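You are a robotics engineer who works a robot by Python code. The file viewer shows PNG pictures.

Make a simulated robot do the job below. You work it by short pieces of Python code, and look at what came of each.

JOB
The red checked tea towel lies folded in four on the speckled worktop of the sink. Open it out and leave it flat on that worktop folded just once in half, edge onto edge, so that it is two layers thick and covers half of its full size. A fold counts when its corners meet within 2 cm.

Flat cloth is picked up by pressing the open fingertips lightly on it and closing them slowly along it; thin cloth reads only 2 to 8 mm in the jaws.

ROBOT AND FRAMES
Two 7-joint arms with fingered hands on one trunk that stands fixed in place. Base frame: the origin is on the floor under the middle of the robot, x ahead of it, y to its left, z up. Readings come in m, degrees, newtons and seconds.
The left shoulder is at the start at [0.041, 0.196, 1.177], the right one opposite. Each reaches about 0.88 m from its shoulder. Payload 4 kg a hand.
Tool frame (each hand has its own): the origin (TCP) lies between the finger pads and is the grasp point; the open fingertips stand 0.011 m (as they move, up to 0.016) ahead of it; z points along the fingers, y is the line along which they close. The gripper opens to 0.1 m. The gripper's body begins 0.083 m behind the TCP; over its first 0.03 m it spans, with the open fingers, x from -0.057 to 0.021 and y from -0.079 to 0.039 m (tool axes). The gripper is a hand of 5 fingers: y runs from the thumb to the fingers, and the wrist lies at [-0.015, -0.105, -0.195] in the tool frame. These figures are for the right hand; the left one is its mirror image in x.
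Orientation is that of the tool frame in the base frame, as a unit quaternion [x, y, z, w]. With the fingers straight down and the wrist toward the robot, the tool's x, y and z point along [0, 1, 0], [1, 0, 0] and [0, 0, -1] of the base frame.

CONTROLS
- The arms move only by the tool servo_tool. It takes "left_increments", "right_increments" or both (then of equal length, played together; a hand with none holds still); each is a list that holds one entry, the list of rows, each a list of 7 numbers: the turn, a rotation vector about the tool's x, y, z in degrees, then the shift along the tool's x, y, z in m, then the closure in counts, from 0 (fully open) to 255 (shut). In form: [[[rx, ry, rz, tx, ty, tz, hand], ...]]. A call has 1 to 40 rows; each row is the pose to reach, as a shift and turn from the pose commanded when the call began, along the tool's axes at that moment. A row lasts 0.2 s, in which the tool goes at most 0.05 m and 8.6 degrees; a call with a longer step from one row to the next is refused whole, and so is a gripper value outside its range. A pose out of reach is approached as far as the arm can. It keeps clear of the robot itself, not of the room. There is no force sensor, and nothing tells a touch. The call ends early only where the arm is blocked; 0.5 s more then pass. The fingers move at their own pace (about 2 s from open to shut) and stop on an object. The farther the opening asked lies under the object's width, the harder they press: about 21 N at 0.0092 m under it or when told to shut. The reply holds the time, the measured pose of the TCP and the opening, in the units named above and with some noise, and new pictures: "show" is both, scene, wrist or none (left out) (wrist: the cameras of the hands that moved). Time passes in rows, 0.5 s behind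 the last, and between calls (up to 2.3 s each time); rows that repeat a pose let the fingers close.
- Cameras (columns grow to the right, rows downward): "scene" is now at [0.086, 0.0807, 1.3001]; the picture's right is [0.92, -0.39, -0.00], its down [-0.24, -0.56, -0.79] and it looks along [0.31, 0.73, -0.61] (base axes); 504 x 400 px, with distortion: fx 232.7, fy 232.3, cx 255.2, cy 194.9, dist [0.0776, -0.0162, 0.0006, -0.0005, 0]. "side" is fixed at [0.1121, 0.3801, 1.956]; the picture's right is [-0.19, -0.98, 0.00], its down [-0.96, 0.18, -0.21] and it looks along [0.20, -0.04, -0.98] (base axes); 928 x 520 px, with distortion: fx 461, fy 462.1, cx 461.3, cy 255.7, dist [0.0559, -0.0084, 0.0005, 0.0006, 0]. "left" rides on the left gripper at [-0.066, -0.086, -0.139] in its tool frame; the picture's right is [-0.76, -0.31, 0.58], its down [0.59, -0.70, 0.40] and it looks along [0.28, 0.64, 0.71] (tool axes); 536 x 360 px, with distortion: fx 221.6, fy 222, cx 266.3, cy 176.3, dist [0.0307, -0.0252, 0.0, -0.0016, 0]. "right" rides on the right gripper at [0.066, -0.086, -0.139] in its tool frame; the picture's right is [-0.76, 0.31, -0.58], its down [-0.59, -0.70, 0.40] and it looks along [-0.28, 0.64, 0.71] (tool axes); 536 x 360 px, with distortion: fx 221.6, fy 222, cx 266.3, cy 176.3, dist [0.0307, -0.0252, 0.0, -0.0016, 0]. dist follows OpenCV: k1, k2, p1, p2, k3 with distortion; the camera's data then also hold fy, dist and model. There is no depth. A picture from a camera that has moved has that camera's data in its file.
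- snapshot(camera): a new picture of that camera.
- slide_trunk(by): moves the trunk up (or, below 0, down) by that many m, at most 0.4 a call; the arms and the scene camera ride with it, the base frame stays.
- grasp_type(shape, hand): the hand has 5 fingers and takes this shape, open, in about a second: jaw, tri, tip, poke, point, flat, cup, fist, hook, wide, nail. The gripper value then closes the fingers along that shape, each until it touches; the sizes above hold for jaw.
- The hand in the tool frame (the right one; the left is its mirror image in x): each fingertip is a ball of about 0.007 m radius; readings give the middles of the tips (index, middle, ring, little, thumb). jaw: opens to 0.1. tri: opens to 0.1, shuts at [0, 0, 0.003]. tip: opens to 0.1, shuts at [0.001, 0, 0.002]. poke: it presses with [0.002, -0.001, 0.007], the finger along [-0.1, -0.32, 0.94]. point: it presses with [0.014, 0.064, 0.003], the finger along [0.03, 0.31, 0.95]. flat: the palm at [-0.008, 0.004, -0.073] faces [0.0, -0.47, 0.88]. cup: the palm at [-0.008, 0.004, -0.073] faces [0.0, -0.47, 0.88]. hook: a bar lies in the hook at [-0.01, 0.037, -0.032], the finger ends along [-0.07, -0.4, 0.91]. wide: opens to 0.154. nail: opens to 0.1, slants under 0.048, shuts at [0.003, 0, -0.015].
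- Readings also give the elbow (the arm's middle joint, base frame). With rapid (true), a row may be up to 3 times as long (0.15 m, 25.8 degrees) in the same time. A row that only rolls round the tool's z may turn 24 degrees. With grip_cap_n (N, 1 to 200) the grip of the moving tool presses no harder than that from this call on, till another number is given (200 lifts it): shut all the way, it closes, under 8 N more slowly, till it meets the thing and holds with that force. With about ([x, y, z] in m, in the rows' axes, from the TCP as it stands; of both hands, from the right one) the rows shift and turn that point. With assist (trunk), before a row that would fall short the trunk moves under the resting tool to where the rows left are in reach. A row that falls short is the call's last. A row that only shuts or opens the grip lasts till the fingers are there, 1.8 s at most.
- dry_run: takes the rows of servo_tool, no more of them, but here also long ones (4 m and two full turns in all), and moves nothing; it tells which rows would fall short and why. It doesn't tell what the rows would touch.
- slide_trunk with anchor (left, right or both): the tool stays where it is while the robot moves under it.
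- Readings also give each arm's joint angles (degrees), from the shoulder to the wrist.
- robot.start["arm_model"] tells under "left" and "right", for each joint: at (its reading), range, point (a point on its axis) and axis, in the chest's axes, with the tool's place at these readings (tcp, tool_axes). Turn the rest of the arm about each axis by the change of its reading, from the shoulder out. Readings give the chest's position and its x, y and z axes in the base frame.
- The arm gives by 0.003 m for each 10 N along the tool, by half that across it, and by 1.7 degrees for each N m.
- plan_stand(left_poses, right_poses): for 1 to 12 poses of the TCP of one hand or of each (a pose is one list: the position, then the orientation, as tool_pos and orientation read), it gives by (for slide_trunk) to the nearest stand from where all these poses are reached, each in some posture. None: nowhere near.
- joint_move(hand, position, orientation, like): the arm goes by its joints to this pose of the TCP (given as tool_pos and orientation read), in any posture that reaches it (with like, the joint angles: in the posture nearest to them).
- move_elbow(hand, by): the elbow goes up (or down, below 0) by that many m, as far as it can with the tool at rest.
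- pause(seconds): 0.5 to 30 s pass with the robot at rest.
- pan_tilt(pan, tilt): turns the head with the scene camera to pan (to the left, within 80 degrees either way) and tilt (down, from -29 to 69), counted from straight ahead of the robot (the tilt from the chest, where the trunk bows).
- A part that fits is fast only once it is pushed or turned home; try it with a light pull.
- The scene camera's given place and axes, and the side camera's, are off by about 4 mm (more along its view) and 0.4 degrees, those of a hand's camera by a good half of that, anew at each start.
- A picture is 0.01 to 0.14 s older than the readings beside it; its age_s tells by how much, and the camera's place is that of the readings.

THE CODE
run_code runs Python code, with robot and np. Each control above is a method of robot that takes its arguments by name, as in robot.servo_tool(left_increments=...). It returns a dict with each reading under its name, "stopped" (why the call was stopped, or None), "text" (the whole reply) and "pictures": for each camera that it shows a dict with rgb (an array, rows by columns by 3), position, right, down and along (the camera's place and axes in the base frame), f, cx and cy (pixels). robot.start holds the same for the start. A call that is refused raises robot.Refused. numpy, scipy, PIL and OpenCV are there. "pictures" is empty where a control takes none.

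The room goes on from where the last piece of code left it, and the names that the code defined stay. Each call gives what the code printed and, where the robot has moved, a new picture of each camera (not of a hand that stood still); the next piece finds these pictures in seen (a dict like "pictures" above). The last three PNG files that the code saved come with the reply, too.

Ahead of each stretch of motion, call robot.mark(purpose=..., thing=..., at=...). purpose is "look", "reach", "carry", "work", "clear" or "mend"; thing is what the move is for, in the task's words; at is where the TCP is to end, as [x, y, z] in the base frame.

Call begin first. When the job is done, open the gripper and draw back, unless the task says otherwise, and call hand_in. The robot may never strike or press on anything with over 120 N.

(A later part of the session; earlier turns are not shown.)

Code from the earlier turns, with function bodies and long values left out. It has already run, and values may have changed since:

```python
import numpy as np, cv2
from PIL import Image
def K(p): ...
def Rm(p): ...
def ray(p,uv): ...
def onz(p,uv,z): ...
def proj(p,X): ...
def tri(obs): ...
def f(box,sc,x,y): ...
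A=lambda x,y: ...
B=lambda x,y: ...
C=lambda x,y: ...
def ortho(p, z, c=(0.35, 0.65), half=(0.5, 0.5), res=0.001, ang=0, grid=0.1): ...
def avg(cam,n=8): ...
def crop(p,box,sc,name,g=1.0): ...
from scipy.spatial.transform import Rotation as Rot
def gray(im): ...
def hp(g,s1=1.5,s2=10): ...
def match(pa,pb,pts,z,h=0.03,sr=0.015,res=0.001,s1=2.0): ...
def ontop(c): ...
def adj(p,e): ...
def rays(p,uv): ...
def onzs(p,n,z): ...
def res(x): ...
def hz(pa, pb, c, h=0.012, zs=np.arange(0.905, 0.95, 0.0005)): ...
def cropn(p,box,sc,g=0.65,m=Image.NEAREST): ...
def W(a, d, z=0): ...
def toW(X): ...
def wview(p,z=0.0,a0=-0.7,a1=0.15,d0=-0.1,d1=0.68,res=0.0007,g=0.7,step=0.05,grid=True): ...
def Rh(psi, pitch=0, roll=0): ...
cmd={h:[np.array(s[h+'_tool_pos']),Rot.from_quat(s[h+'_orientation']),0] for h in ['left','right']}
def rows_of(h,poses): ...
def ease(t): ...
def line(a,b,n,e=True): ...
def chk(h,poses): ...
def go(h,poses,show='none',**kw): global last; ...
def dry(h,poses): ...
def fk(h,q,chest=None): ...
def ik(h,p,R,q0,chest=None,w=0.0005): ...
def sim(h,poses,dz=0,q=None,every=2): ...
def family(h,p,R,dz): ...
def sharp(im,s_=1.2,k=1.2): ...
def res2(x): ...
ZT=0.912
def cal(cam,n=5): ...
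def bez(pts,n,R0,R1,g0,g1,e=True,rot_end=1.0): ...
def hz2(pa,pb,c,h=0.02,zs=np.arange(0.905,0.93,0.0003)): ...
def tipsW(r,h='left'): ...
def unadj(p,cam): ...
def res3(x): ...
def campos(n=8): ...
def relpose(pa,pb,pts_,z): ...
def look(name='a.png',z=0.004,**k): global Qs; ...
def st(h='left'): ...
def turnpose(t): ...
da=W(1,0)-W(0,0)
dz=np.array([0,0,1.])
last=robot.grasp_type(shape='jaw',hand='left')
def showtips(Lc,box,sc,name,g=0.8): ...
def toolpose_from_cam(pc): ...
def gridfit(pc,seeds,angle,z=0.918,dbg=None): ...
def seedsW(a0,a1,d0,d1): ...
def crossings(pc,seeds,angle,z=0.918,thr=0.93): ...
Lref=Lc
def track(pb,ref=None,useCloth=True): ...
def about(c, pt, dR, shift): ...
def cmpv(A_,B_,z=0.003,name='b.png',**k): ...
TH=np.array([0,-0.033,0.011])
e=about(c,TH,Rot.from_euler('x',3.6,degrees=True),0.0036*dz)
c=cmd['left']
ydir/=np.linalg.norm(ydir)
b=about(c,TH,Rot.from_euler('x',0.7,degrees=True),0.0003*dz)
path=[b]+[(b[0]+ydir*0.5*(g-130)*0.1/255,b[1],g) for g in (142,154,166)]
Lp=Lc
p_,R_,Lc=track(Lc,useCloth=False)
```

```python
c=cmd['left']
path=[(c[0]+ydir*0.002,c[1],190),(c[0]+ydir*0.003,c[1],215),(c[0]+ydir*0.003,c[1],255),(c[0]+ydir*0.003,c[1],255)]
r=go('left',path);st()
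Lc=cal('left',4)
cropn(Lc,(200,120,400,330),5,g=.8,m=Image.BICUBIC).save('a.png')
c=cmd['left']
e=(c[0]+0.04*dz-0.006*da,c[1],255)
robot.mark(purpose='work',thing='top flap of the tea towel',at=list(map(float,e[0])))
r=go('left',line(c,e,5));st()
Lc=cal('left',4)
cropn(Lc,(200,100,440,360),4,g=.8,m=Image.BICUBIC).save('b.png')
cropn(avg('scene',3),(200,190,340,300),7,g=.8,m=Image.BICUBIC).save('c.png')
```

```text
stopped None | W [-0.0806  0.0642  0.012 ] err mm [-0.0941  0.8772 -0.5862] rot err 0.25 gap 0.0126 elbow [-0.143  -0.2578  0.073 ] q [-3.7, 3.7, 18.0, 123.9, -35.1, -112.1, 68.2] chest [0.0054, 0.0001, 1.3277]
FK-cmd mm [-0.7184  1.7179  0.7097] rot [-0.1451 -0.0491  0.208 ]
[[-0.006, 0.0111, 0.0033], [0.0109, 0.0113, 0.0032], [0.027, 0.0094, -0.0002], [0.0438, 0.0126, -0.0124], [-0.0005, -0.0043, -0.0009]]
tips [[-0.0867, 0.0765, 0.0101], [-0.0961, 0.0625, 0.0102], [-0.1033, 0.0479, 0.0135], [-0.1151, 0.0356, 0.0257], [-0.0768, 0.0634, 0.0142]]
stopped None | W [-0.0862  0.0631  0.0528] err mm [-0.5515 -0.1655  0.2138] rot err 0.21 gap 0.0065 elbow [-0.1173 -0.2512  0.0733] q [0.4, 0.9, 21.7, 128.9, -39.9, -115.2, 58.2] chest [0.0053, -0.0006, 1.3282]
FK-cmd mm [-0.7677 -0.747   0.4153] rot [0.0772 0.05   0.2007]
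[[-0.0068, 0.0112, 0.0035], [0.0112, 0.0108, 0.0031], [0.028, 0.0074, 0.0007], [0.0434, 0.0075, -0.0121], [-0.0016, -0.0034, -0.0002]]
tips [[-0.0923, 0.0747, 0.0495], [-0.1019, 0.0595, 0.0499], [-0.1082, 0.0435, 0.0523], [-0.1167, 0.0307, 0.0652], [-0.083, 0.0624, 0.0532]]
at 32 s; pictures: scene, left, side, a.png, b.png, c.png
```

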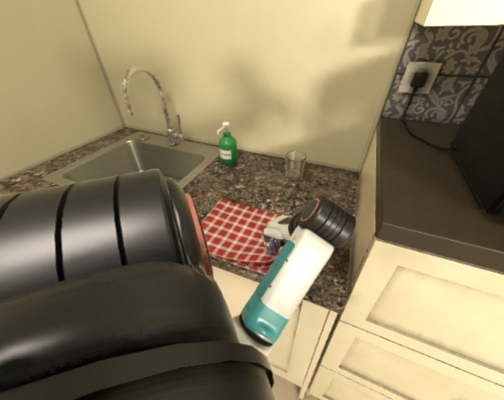

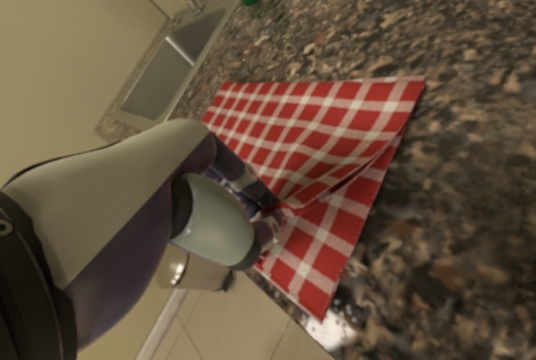

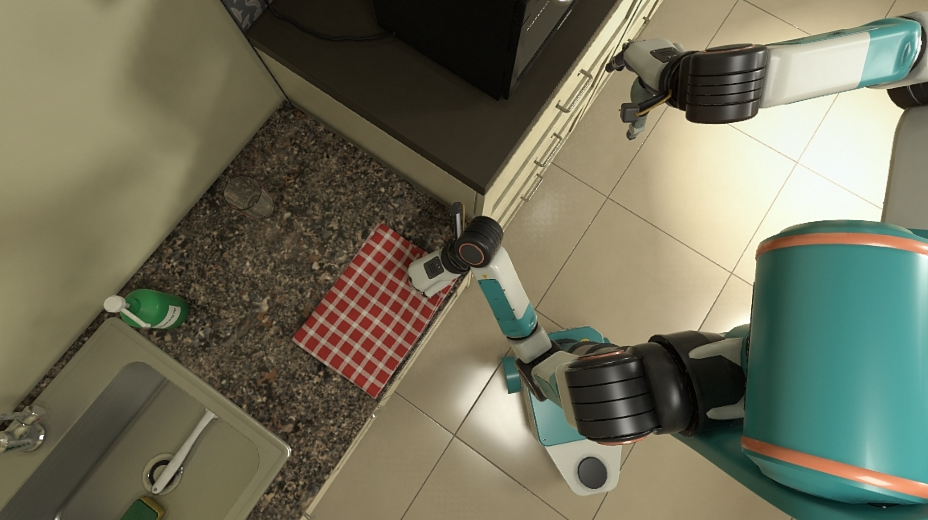

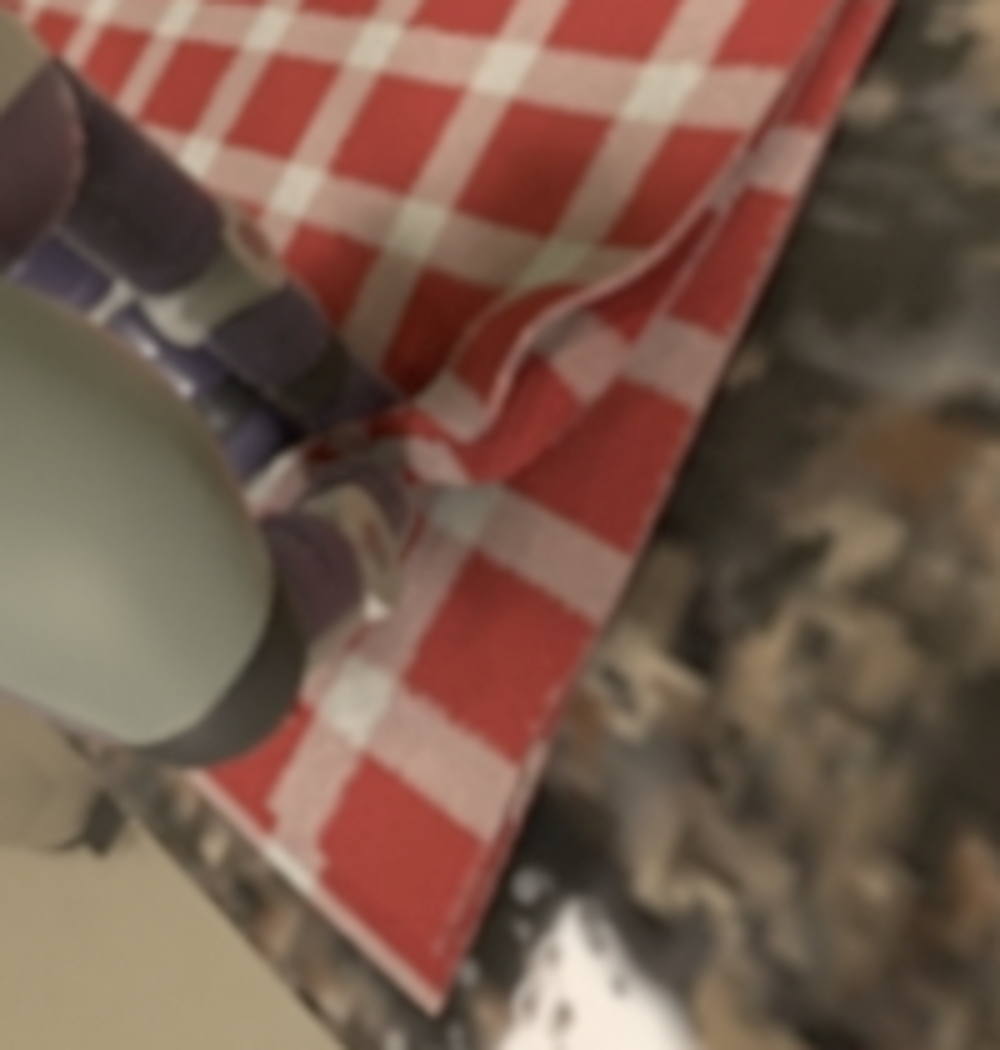

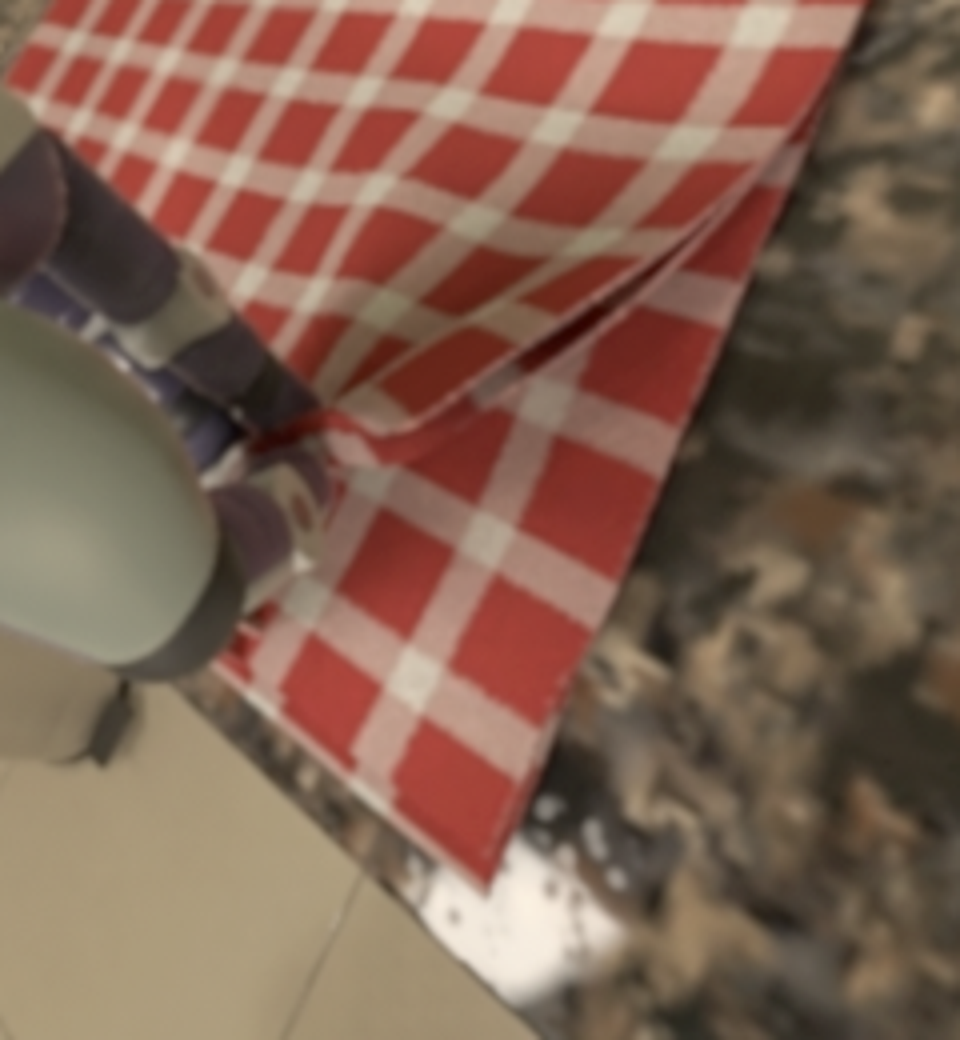

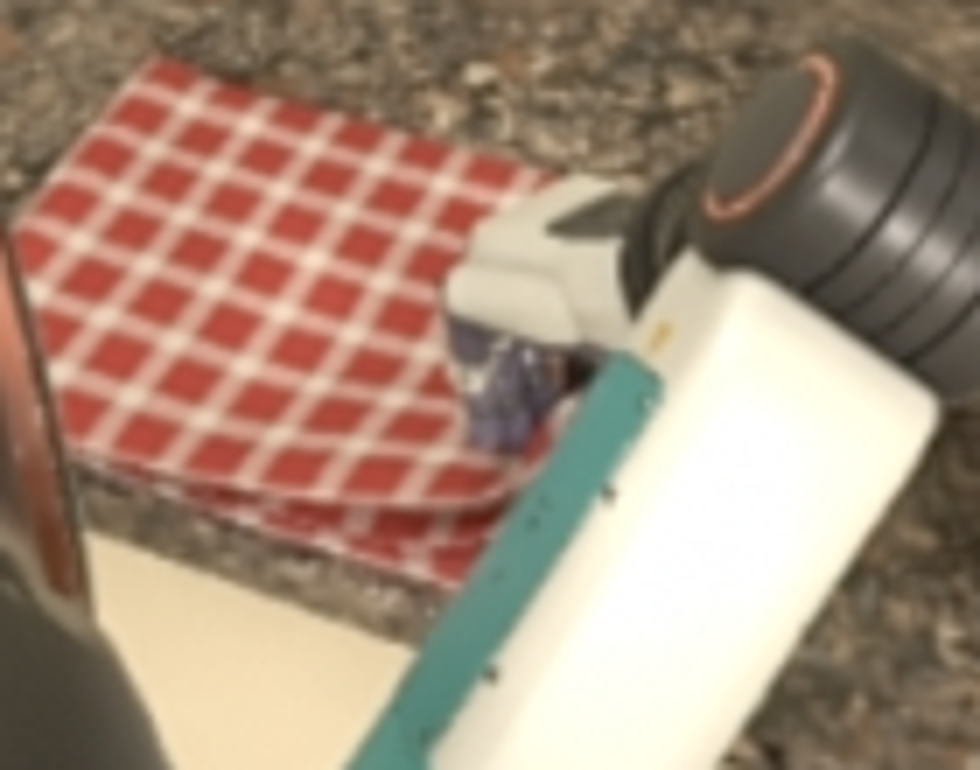

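```python
c=cmd['left'];w0=toW(c[0]);print(w0)
H2=np.array([-0.374,0.012,0.006])
RAD=0.283
def arcpose(t):
    # t 0..1 ; angle about the fold line
    th0=np.arctan2(w0[2]-H2[2],w0[0]-H2[0]);th1=np.radians(176.5)
    th=th0+(th1-th0)*t
    dd_=w0[1]+0.075*np.sin(np.pi*t**1.5)**1.0
    r0=np.linalg.norm(w0-H2);r=r0+(RAD-r0)*min(1,t*4)
    rr=np.sqrt(r*r-(dd_-H2[1])**2)
    p=W(H2[0]+rr*np.cos(th),dd_,H2[2]+rr*np.sin(th))
    return (p,Rh(102+40*ease(t),0.2-20*ease(max(0,(t-0.25)/0.75))),255)
full=[arcpose(i/24) for i in range(1,25)]
for q in full[::3]+[full[-1]]: print(toW(q[0]))
print(np.linalg.norm(w0-H2),(c[1].inv()*arcpose(0)[1]).as_rotvec(degrees=True))
sim('left',full,every=3);print(dry('left',full)['text'])
```

```text
[-0.0859  0.0637  0.0526]
[-0.0962  0.0657  0.0865]
[-0.1511  0.0796  0.1744]
[-0.2313  0.0993  0.2343]
[-0.3236  0.1197  0.2628]
[-0.4175  0.1349  0.2572]
[-0.5035  0.1379  0.2239]
[-0.5779  0.1237  0.1674]
[-0.633   0.0918  0.0874]
[-0.6517  0.0637  0.023 ]
0.29635537533057743 [ 0.  0. -0.]
2 [  19.   -5.   37.  136.  -56. -115.   28.] 0.0 elbow [-0.0204 -0.1954  0.0977]
5 [  34.    4.   48.  135.  -62. -115.    9.] 0.0 elbow [-0.0099 -0.1024  0.1427]
8 [  42.   18.   57.  126.  -61. -115.    2.] 0.0 elbow [-0.0589 -0.0306  0.1869]
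11 [  45.   31.   67.  112.  -58. -111.    4.] 0.0 elbow [-0.1192  0.0055  0.2237]
14 [  46.   42.   77.   95.  -56. -105.    9.] 0.0 elbow [-0.176   0.0179  0.2527]
17 [ 43.  51.  90.  78. -56. -96.  15.] 0.0 elbow [-0.2305  0.0133  0.2733]
20 [ 35.  58. 109.  63. -57. -85.  19.] 0.0 elbow [-0.2802 -0.0064  0.2812]
23 [ 20.  59. 131.  51. -57. -74.  21.] 0.0 elbow [-0.3135 -0.04    0.262 ]
every row is in reach
left fingertips at the last pose, as now bent (base frame): [[-0.111, 0.827, 0.929], [-0.121, 0.813, 0.928], [-0.13, 0.798, 0.932], [-0.143, 0.79, 0.944], [-0.104, 0.815, 0.937]]
at 32 s; pictures: scene, side
```

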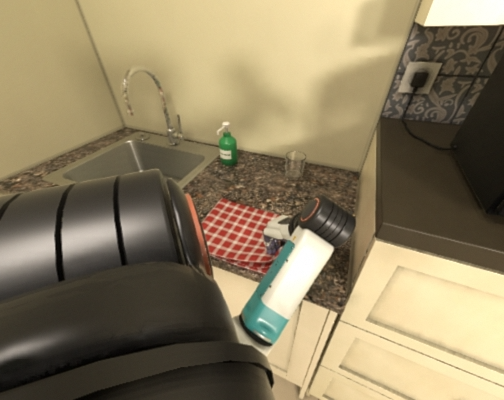

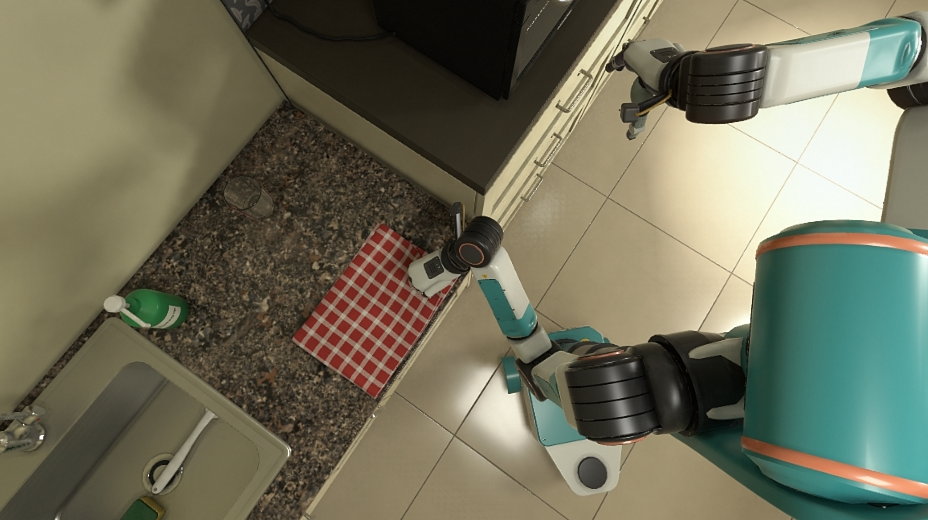

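```python
RAD=0.289
path=[arcpose(0.58*ease(i/20)) for i in range(1,21)]
print(chk('left',path))
robot.mark(purpose='work',thing='top flap of the tea towel',at=list(map(float,arcpose(1)[0])))
r=go('left',path);st()
look(a0=-0.75,d1=0.45)
cropn(avg('scene',3),(130,110,350,300),5,g=.8,m=Image.BICUBIC).save('c.png')
```

```text
[np.float64(0.0358128685837191), np.float64(2.551414375227859)]
stopped None | W [-0.4479  0.1387  0.2557] err mm [ 0.156   1.7342 -0.3021] rot err 0.36 gap 0.0052 elbow [-0.1085  0.0457  0.3023] q [63.7, 34.7, 75.6, 100.6, -70.5, -93.1, -0.2] chest [0.0054, -0.0004, 1.3283]
FK-cmd mm [-0.5812  1.2186 -1.0911] rot [-0.1806  0.1149  0.2422]
[[-0.0068, 0.0112, 0.0035], [0.0115, 0.0127, 0.0041], [0.0267, 0.0048, 0.0009], [0.043, 0.0076, -0.0123], [-0.0016, -0.0034, -0.0002]]
tips [[-0.4568, 0.1469, 0.2499], [-0.4609, 0.129, 0.2491], [-0.4559, 0.1129, 0.2534], [-0.4628, 0.0975, 0.2661], [-0.4438, 0.1397, 0.2556]]
at 37 s; pictures: scene, left, side, a.png, c.png
```

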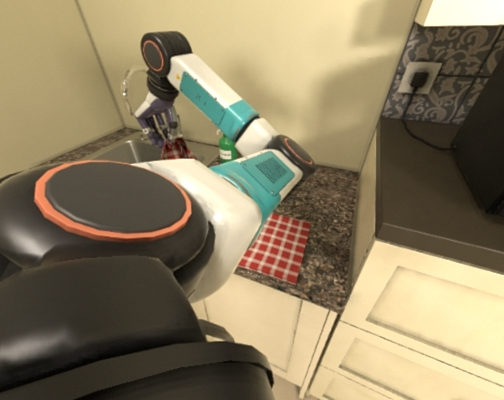

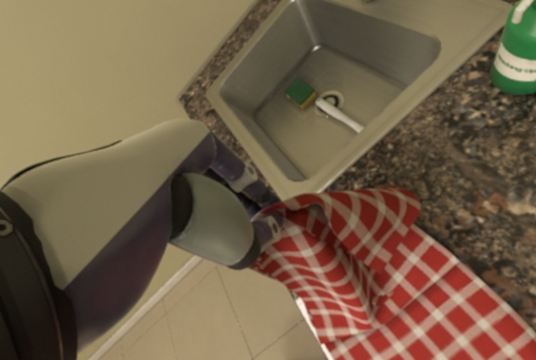

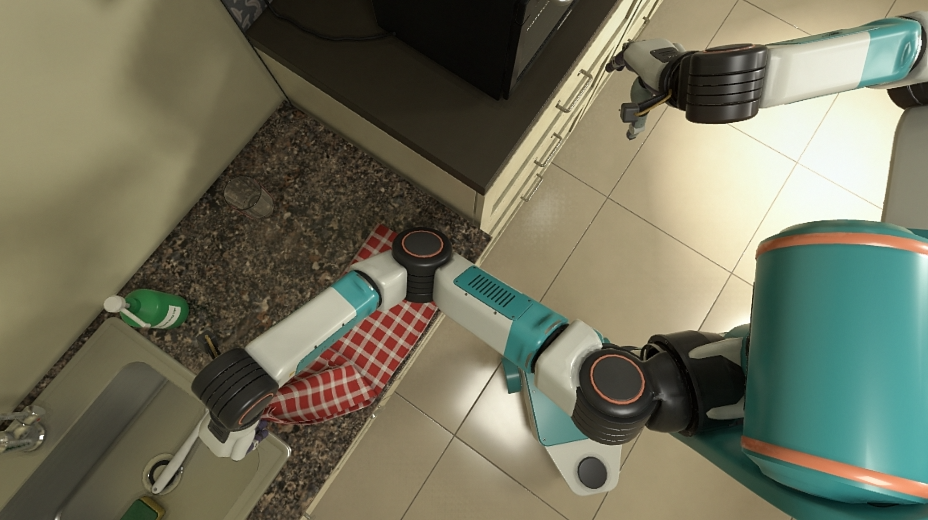

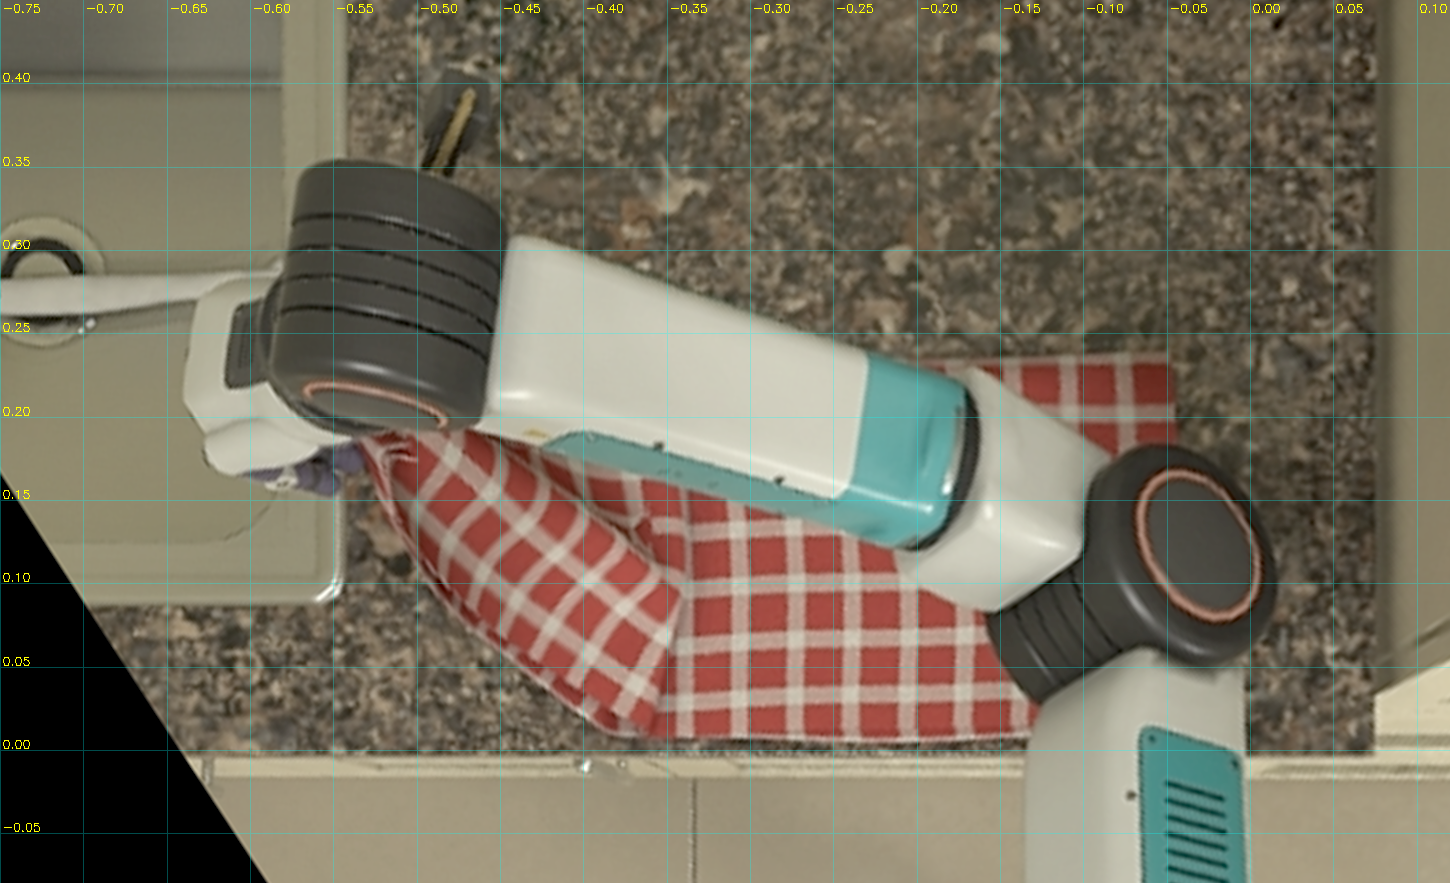

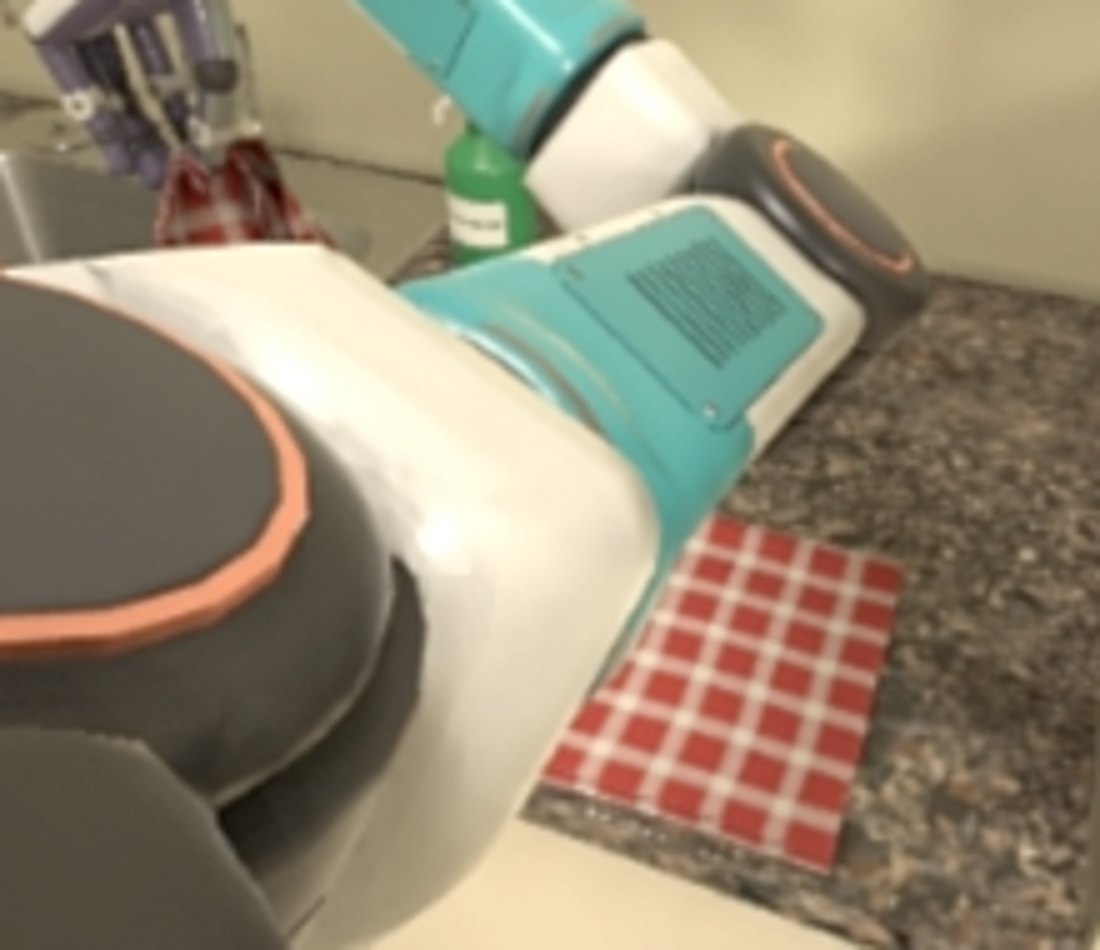

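```python
Lc=cal('left',6);q=dict(Lc);q['rgb']=sharp(q['rgb'])
cropn(q,(235,165,475,360),5.5,g=.8,m=Image.BICUBIC).save('a.png')
im=Image.fromarray(q['rgb']).resize((1072,720),Image.BICUBIC).rotate(-45,expand=True,resample=Image.BICUBIC);im.save('b.png')
print(toW(Lc['position']))
```

```text
[-0.3712  0.1959  0.404 ]
at 37 s; pictures: a.png, b.png
```

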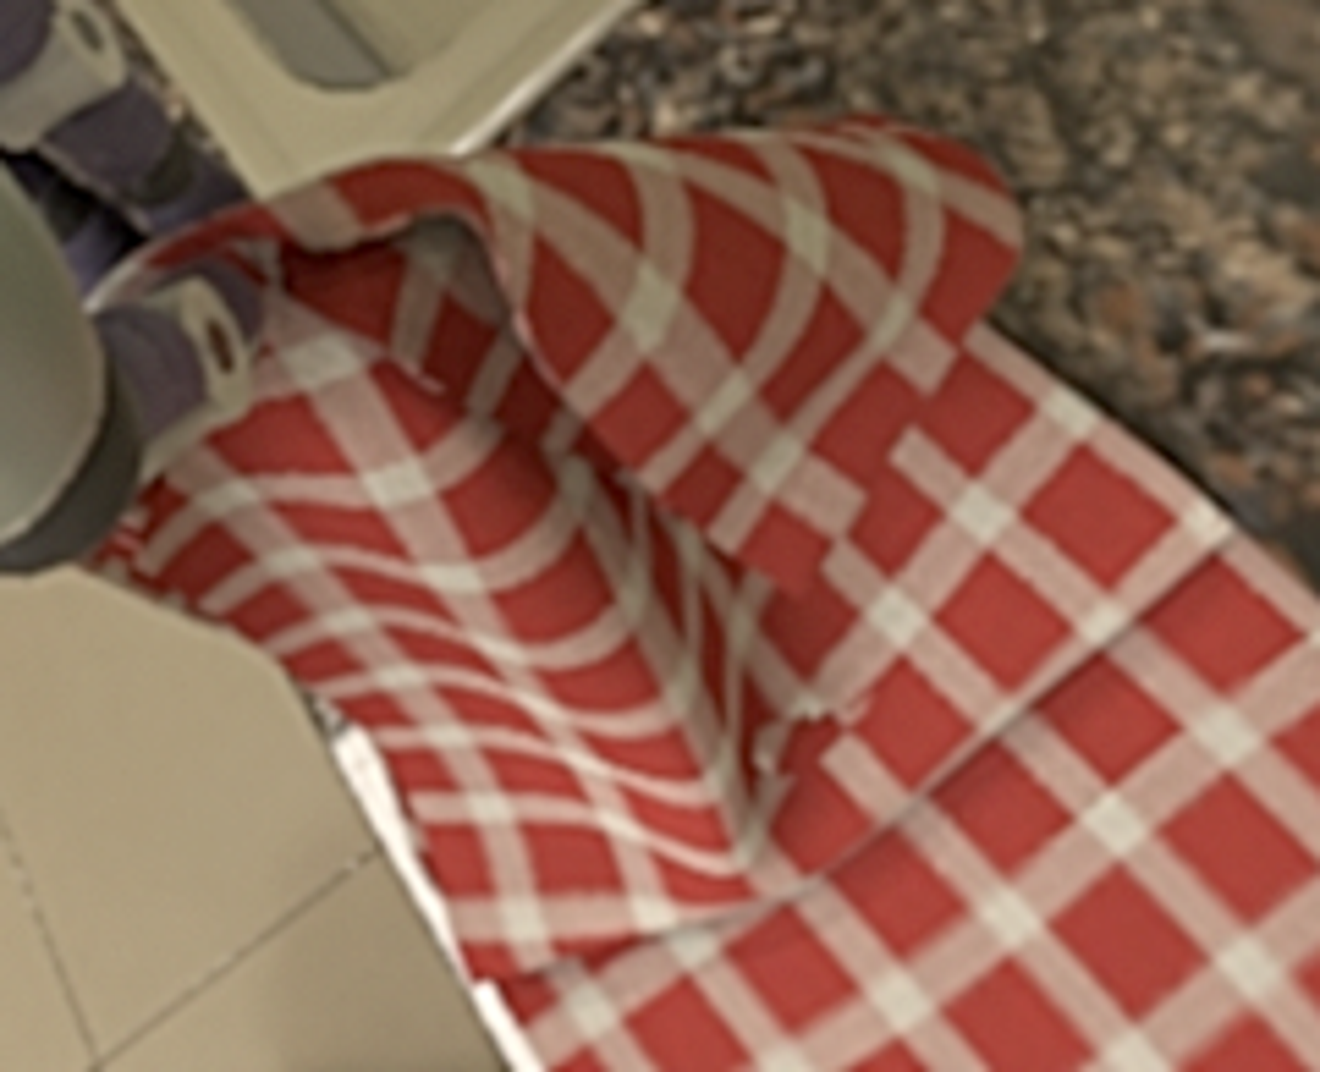

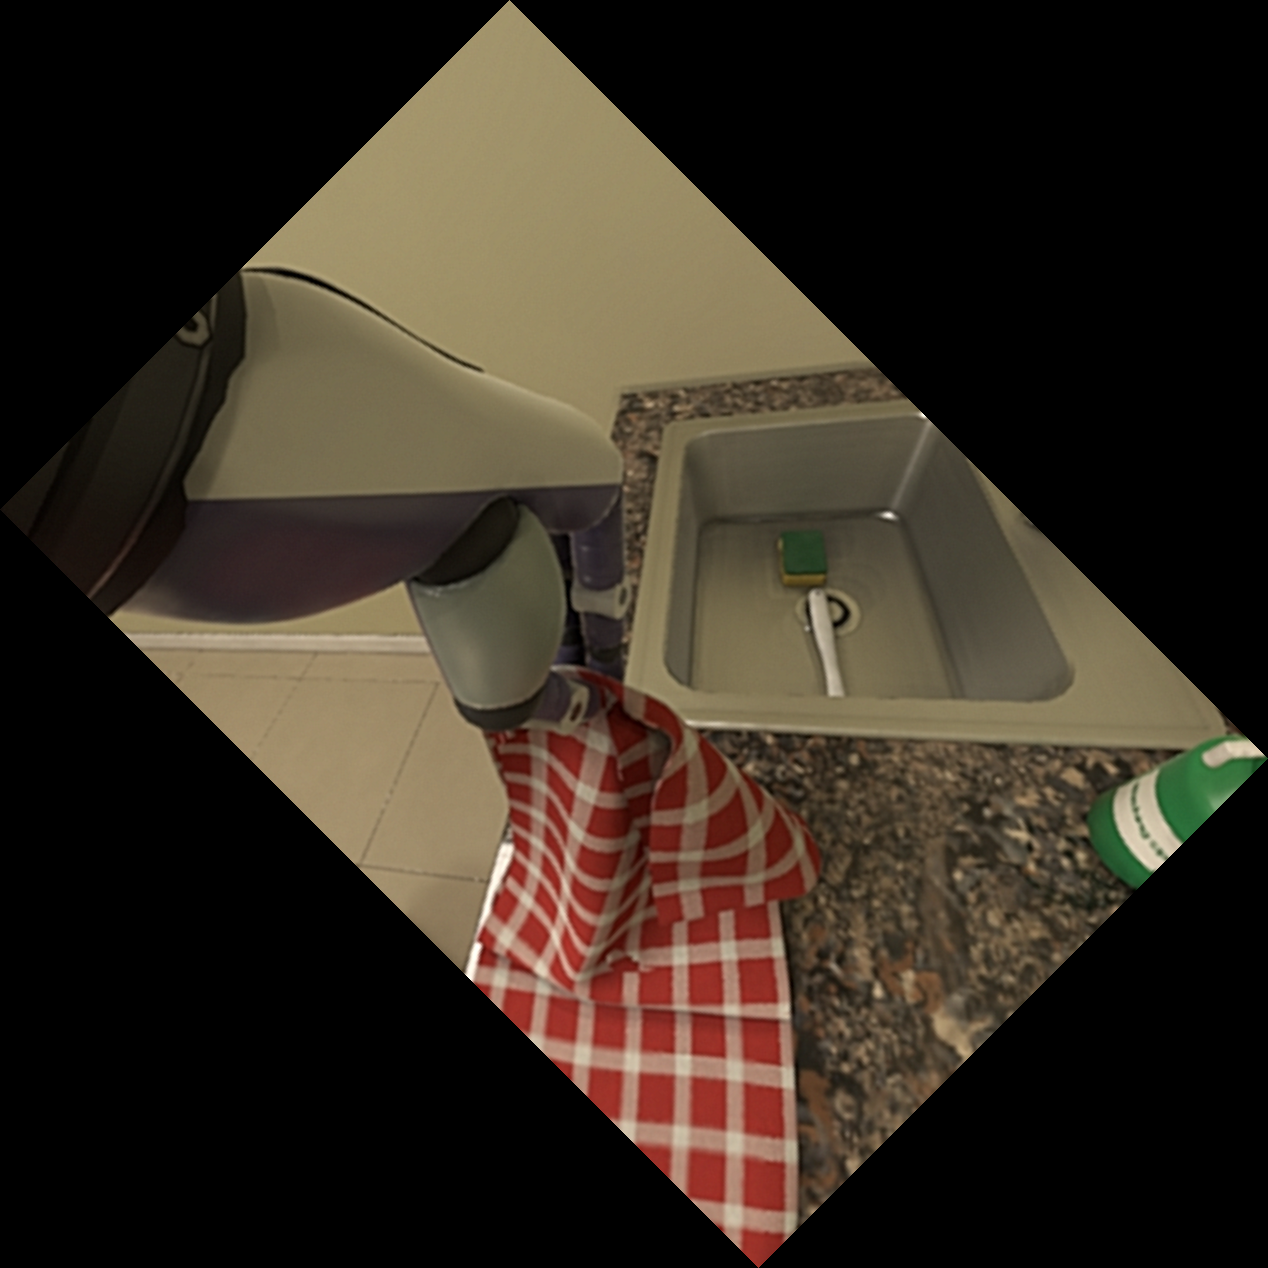

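```python
c=cmd['left']
for psi,pit,rol in [(175,-10,0),(175,-10,25),(175,-10,-25),(190,-25,0),(190,-25,-20),(190,-25,20)]:
    R_=Rh(psi,pit,rol);e=(W(-0.47,0.165,0.232),R_,255)
    ps=line(c,e,12)
    print(psi,pit,rol,'exit dir',toW(W(0,0)+R_.apply([-1,0,0])).round(2),'wrist',toW(e[0]+R_.apply([0.015,-0.105,-0.195])))
    sim('left',ps,every=12);print(dry('left',ps)['text'].split('\n')[0])
```

```text
175 -10 0 exit dir [-0.64  0.77  0.  ] wrist [-0.4071  0.1982  0.4423]
11 [  66.   43.   76.   76.  -87. -101.   57.] 0.0 elbow [-0.1501  0.051   0.3255]
every row is in reach
175 -10 25 exit dir [-0.58  0.69 -0.42] wrist [-0.4651  0.2674  0.4289]
11 [  78.   61.   76.   36. -100. -115.   65.] 0.0 elbow [-0.2453  0.0402  0.3918]
every row is in reach
175 -10 -25 exit dir [-0.58  0.69  0.42] wrist [-0.3509  0.1312  0.4162]
11 [ 63.  29.  80. 100. -76. -81.  58.] 0.0 elbow [-0.076   0.0361  0.2868]
every row is in reach
190 -25 0 exit dir [-0.82  0.57  0.  ] wrist [-0.4504  0.1668  0.4531]
11 [  74.   47.   80.   76.  -84. -105.   67.] 0.0 elbow [-0.1672  0.0564  0.3586]
every row is in reach
190 -25 -20 exit dir [-0.77  0.54  0.34] wrist [-0.3892  0.124   0.4346]
11 [ 70.  34.  82.  96. -76. -88.  65.] 0.0 elbow [-0.0987  0.0518  0.3263]
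every row is in reach
190 -25 20 exit dir [-0.77  0.54 -0.34] wrist [-0.5131  0.2107  0.4449]
11 [  86.   61.   82.   47.  -96. -115.   75.] 0.0 elbow [-0.2467  0.0405  0.4084]
every row is in reach
at 37 s; pictures: scene, side
```

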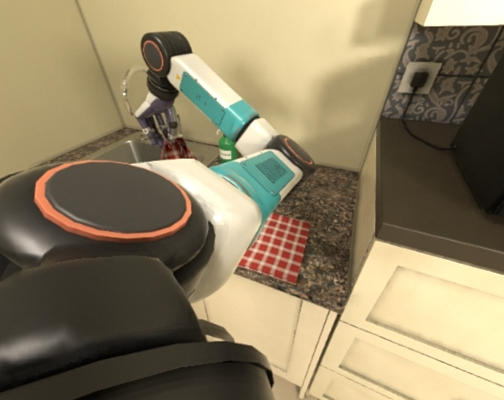

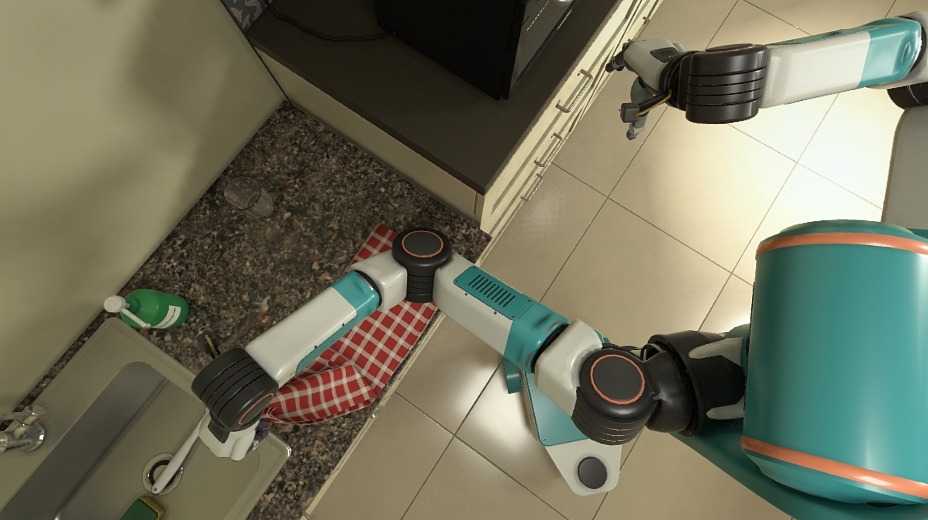

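```python
e=(W(-0.47,0.16,0.236),Rh(190,-25,-20),255)
path=line(c,e,13);print(chk('left',path))
r=go('left',path);st()
Lc=cal('left',4)
def upright(p,name,sc=2):
    q=sharp(p['rgb']);g=np.array([p['right'][2],p['down'][2]])
    a=np.degrees(np.arctan2(-g[0],-g[1]))
    Image.fromarray(((q/255.)**0.85*255).astype('u1')).resize((536*sc,360*sc),Image.BICUBIC).rotate(-a,expand=True,resample=Image.BICUBIC).save(name)
upright(Lc,'b.png')
look(a0=-0.75,d1=0.45)
```

```text
[np.float64(0.004386102695303053), np.float64(7.49847276479541)]
stopped None | W [-0.4706  0.1607  0.2362] err mm [0.1045 0.9242 0.2   ] rot err 0.16 gap 0.0072 elbow [-0.0996  0.055   0.3316] q [70.8, 34.6, 81.1, 97.1, -77.0, -88.6, 64.2] chest [0.0052, -0.0003, 1.3283]
FK-cmd mm [-0.5798  0.6057  0.7363] rot [-0.144   0.129   0.0101]
[[-0.0052, 0.012, 0.0029], [0.0112, 0.0107, 0.0041], [0.0267, 0.0048, 0.0009], [0.043, 0.0076, -0.0123], [-0.0008, -0.0029, 0.0]]
tips [[-0.4823, 0.157, 0.2313], [-0.4688, 0.1496, 0.2252], [-0.4531, 0.1435, 0.225], [-0.4422, 0.1259, 0.2296], [-0.4693, 0.163, 0.2382]]
at 42 s; pictures: scene, left, side, b.png, a.png
```

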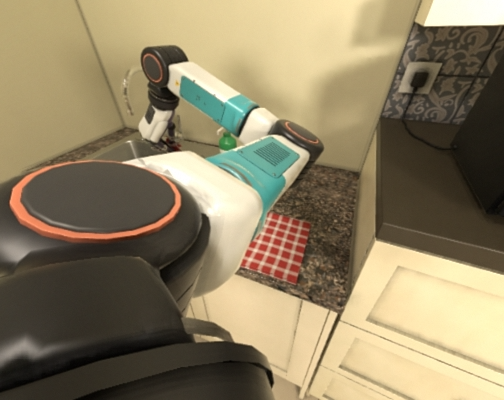

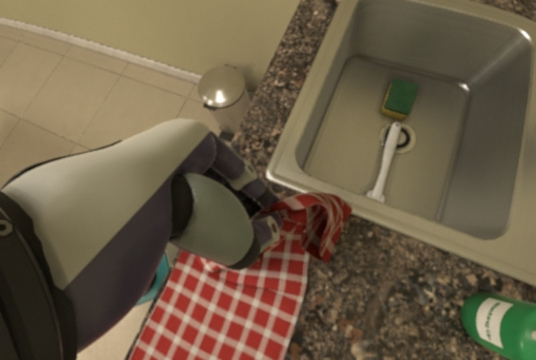

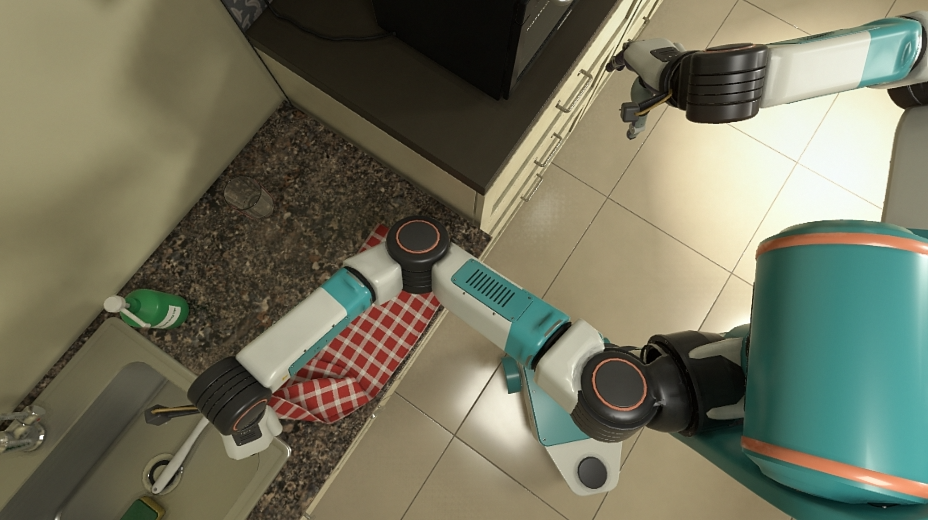

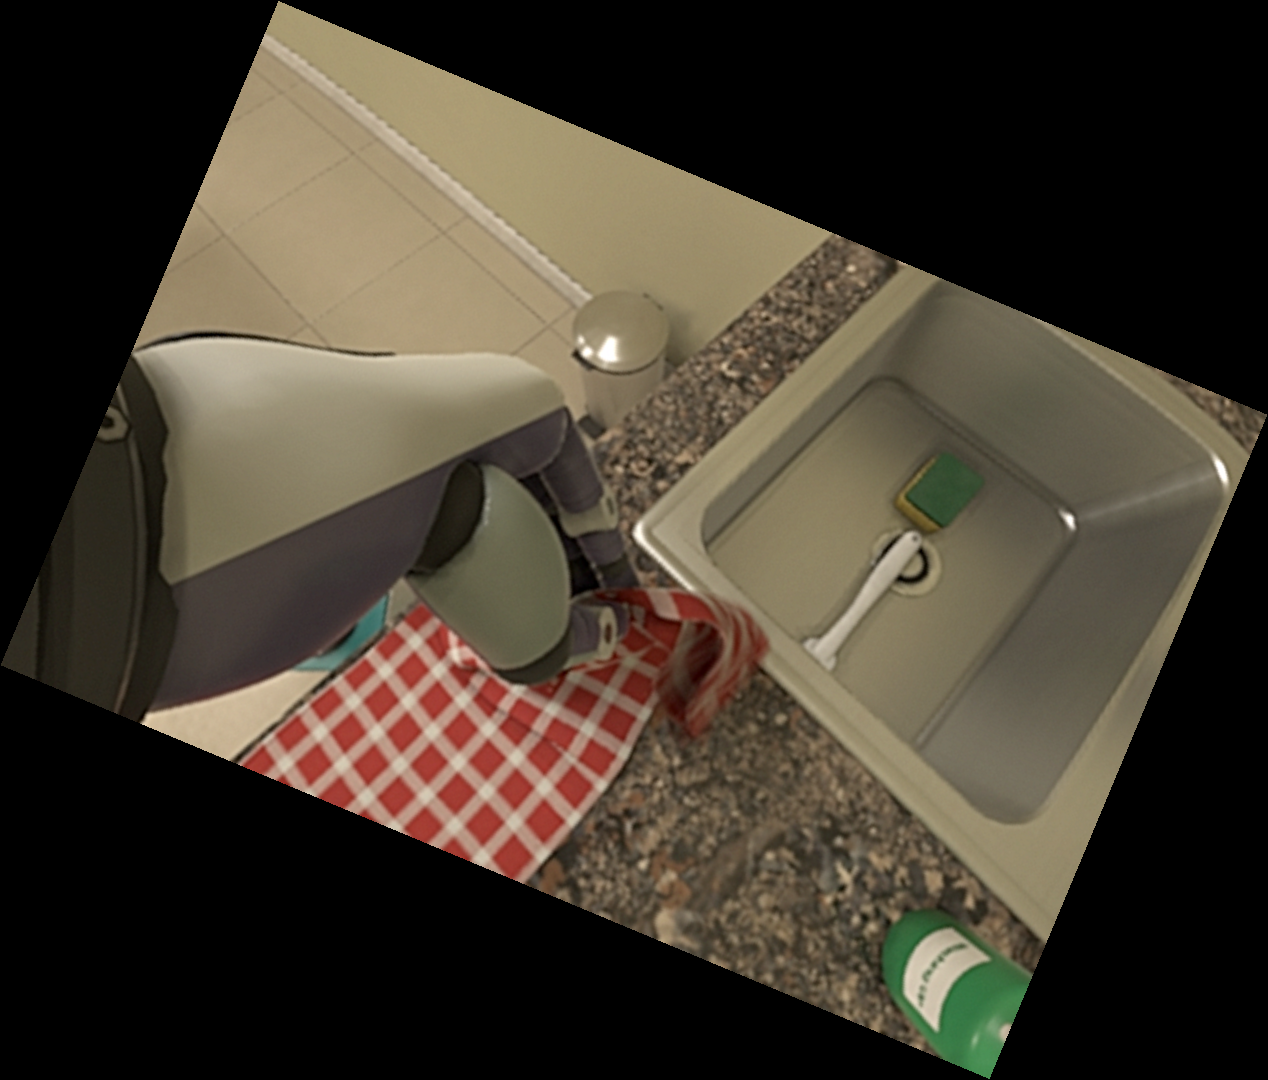

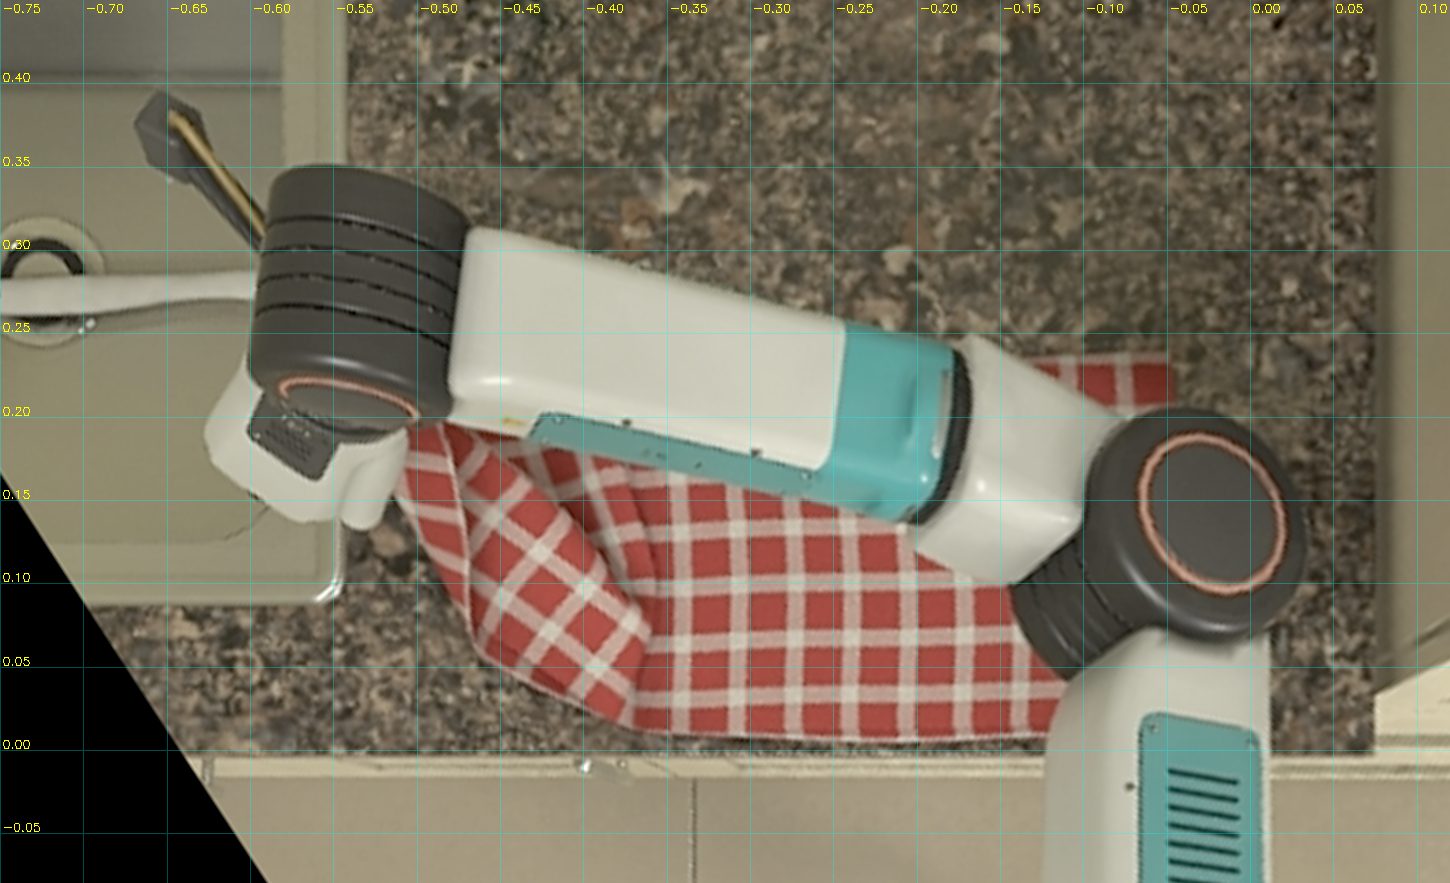

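```python
Lc=cal('left',2);q=dict(Lc);q['rgb']=sharp(q['rgb'],k=0.8)
cropn(q,(235,170,375,300),8,g=.75,m=Image.BICUBIC).save('a.png')
print(toW(Lc['position']))
for uv in [(328,262),(352,210),(303,245)]:
    print([toW(onz(Lc,uv,ZT+z)).round(3).tolist() for z in (0.0,0.05,0.1,0.15)])
```

```text
[-0.4639  0.1817  0.4115]
[[-0.449, 0.254, 0.0], [-0.451, 0.246, 0.05], [-0.453, 0.237, 0.1], [-0.454, 0.228, 0.15]]
[[-0.548, 0.264, 0.0], [-0.538, 0.254, 0.05], [-0.527, 0.244, 0.1], [-0.517, 0.234, 0.15]]
[[-0.458, 0.206, 0.0], [-0.459, 0.203, 0.05], [-0.459, 0.2, 0.1], [-0.46, 0.197, 0.15]]
at 42 s; pictures: a.png
```

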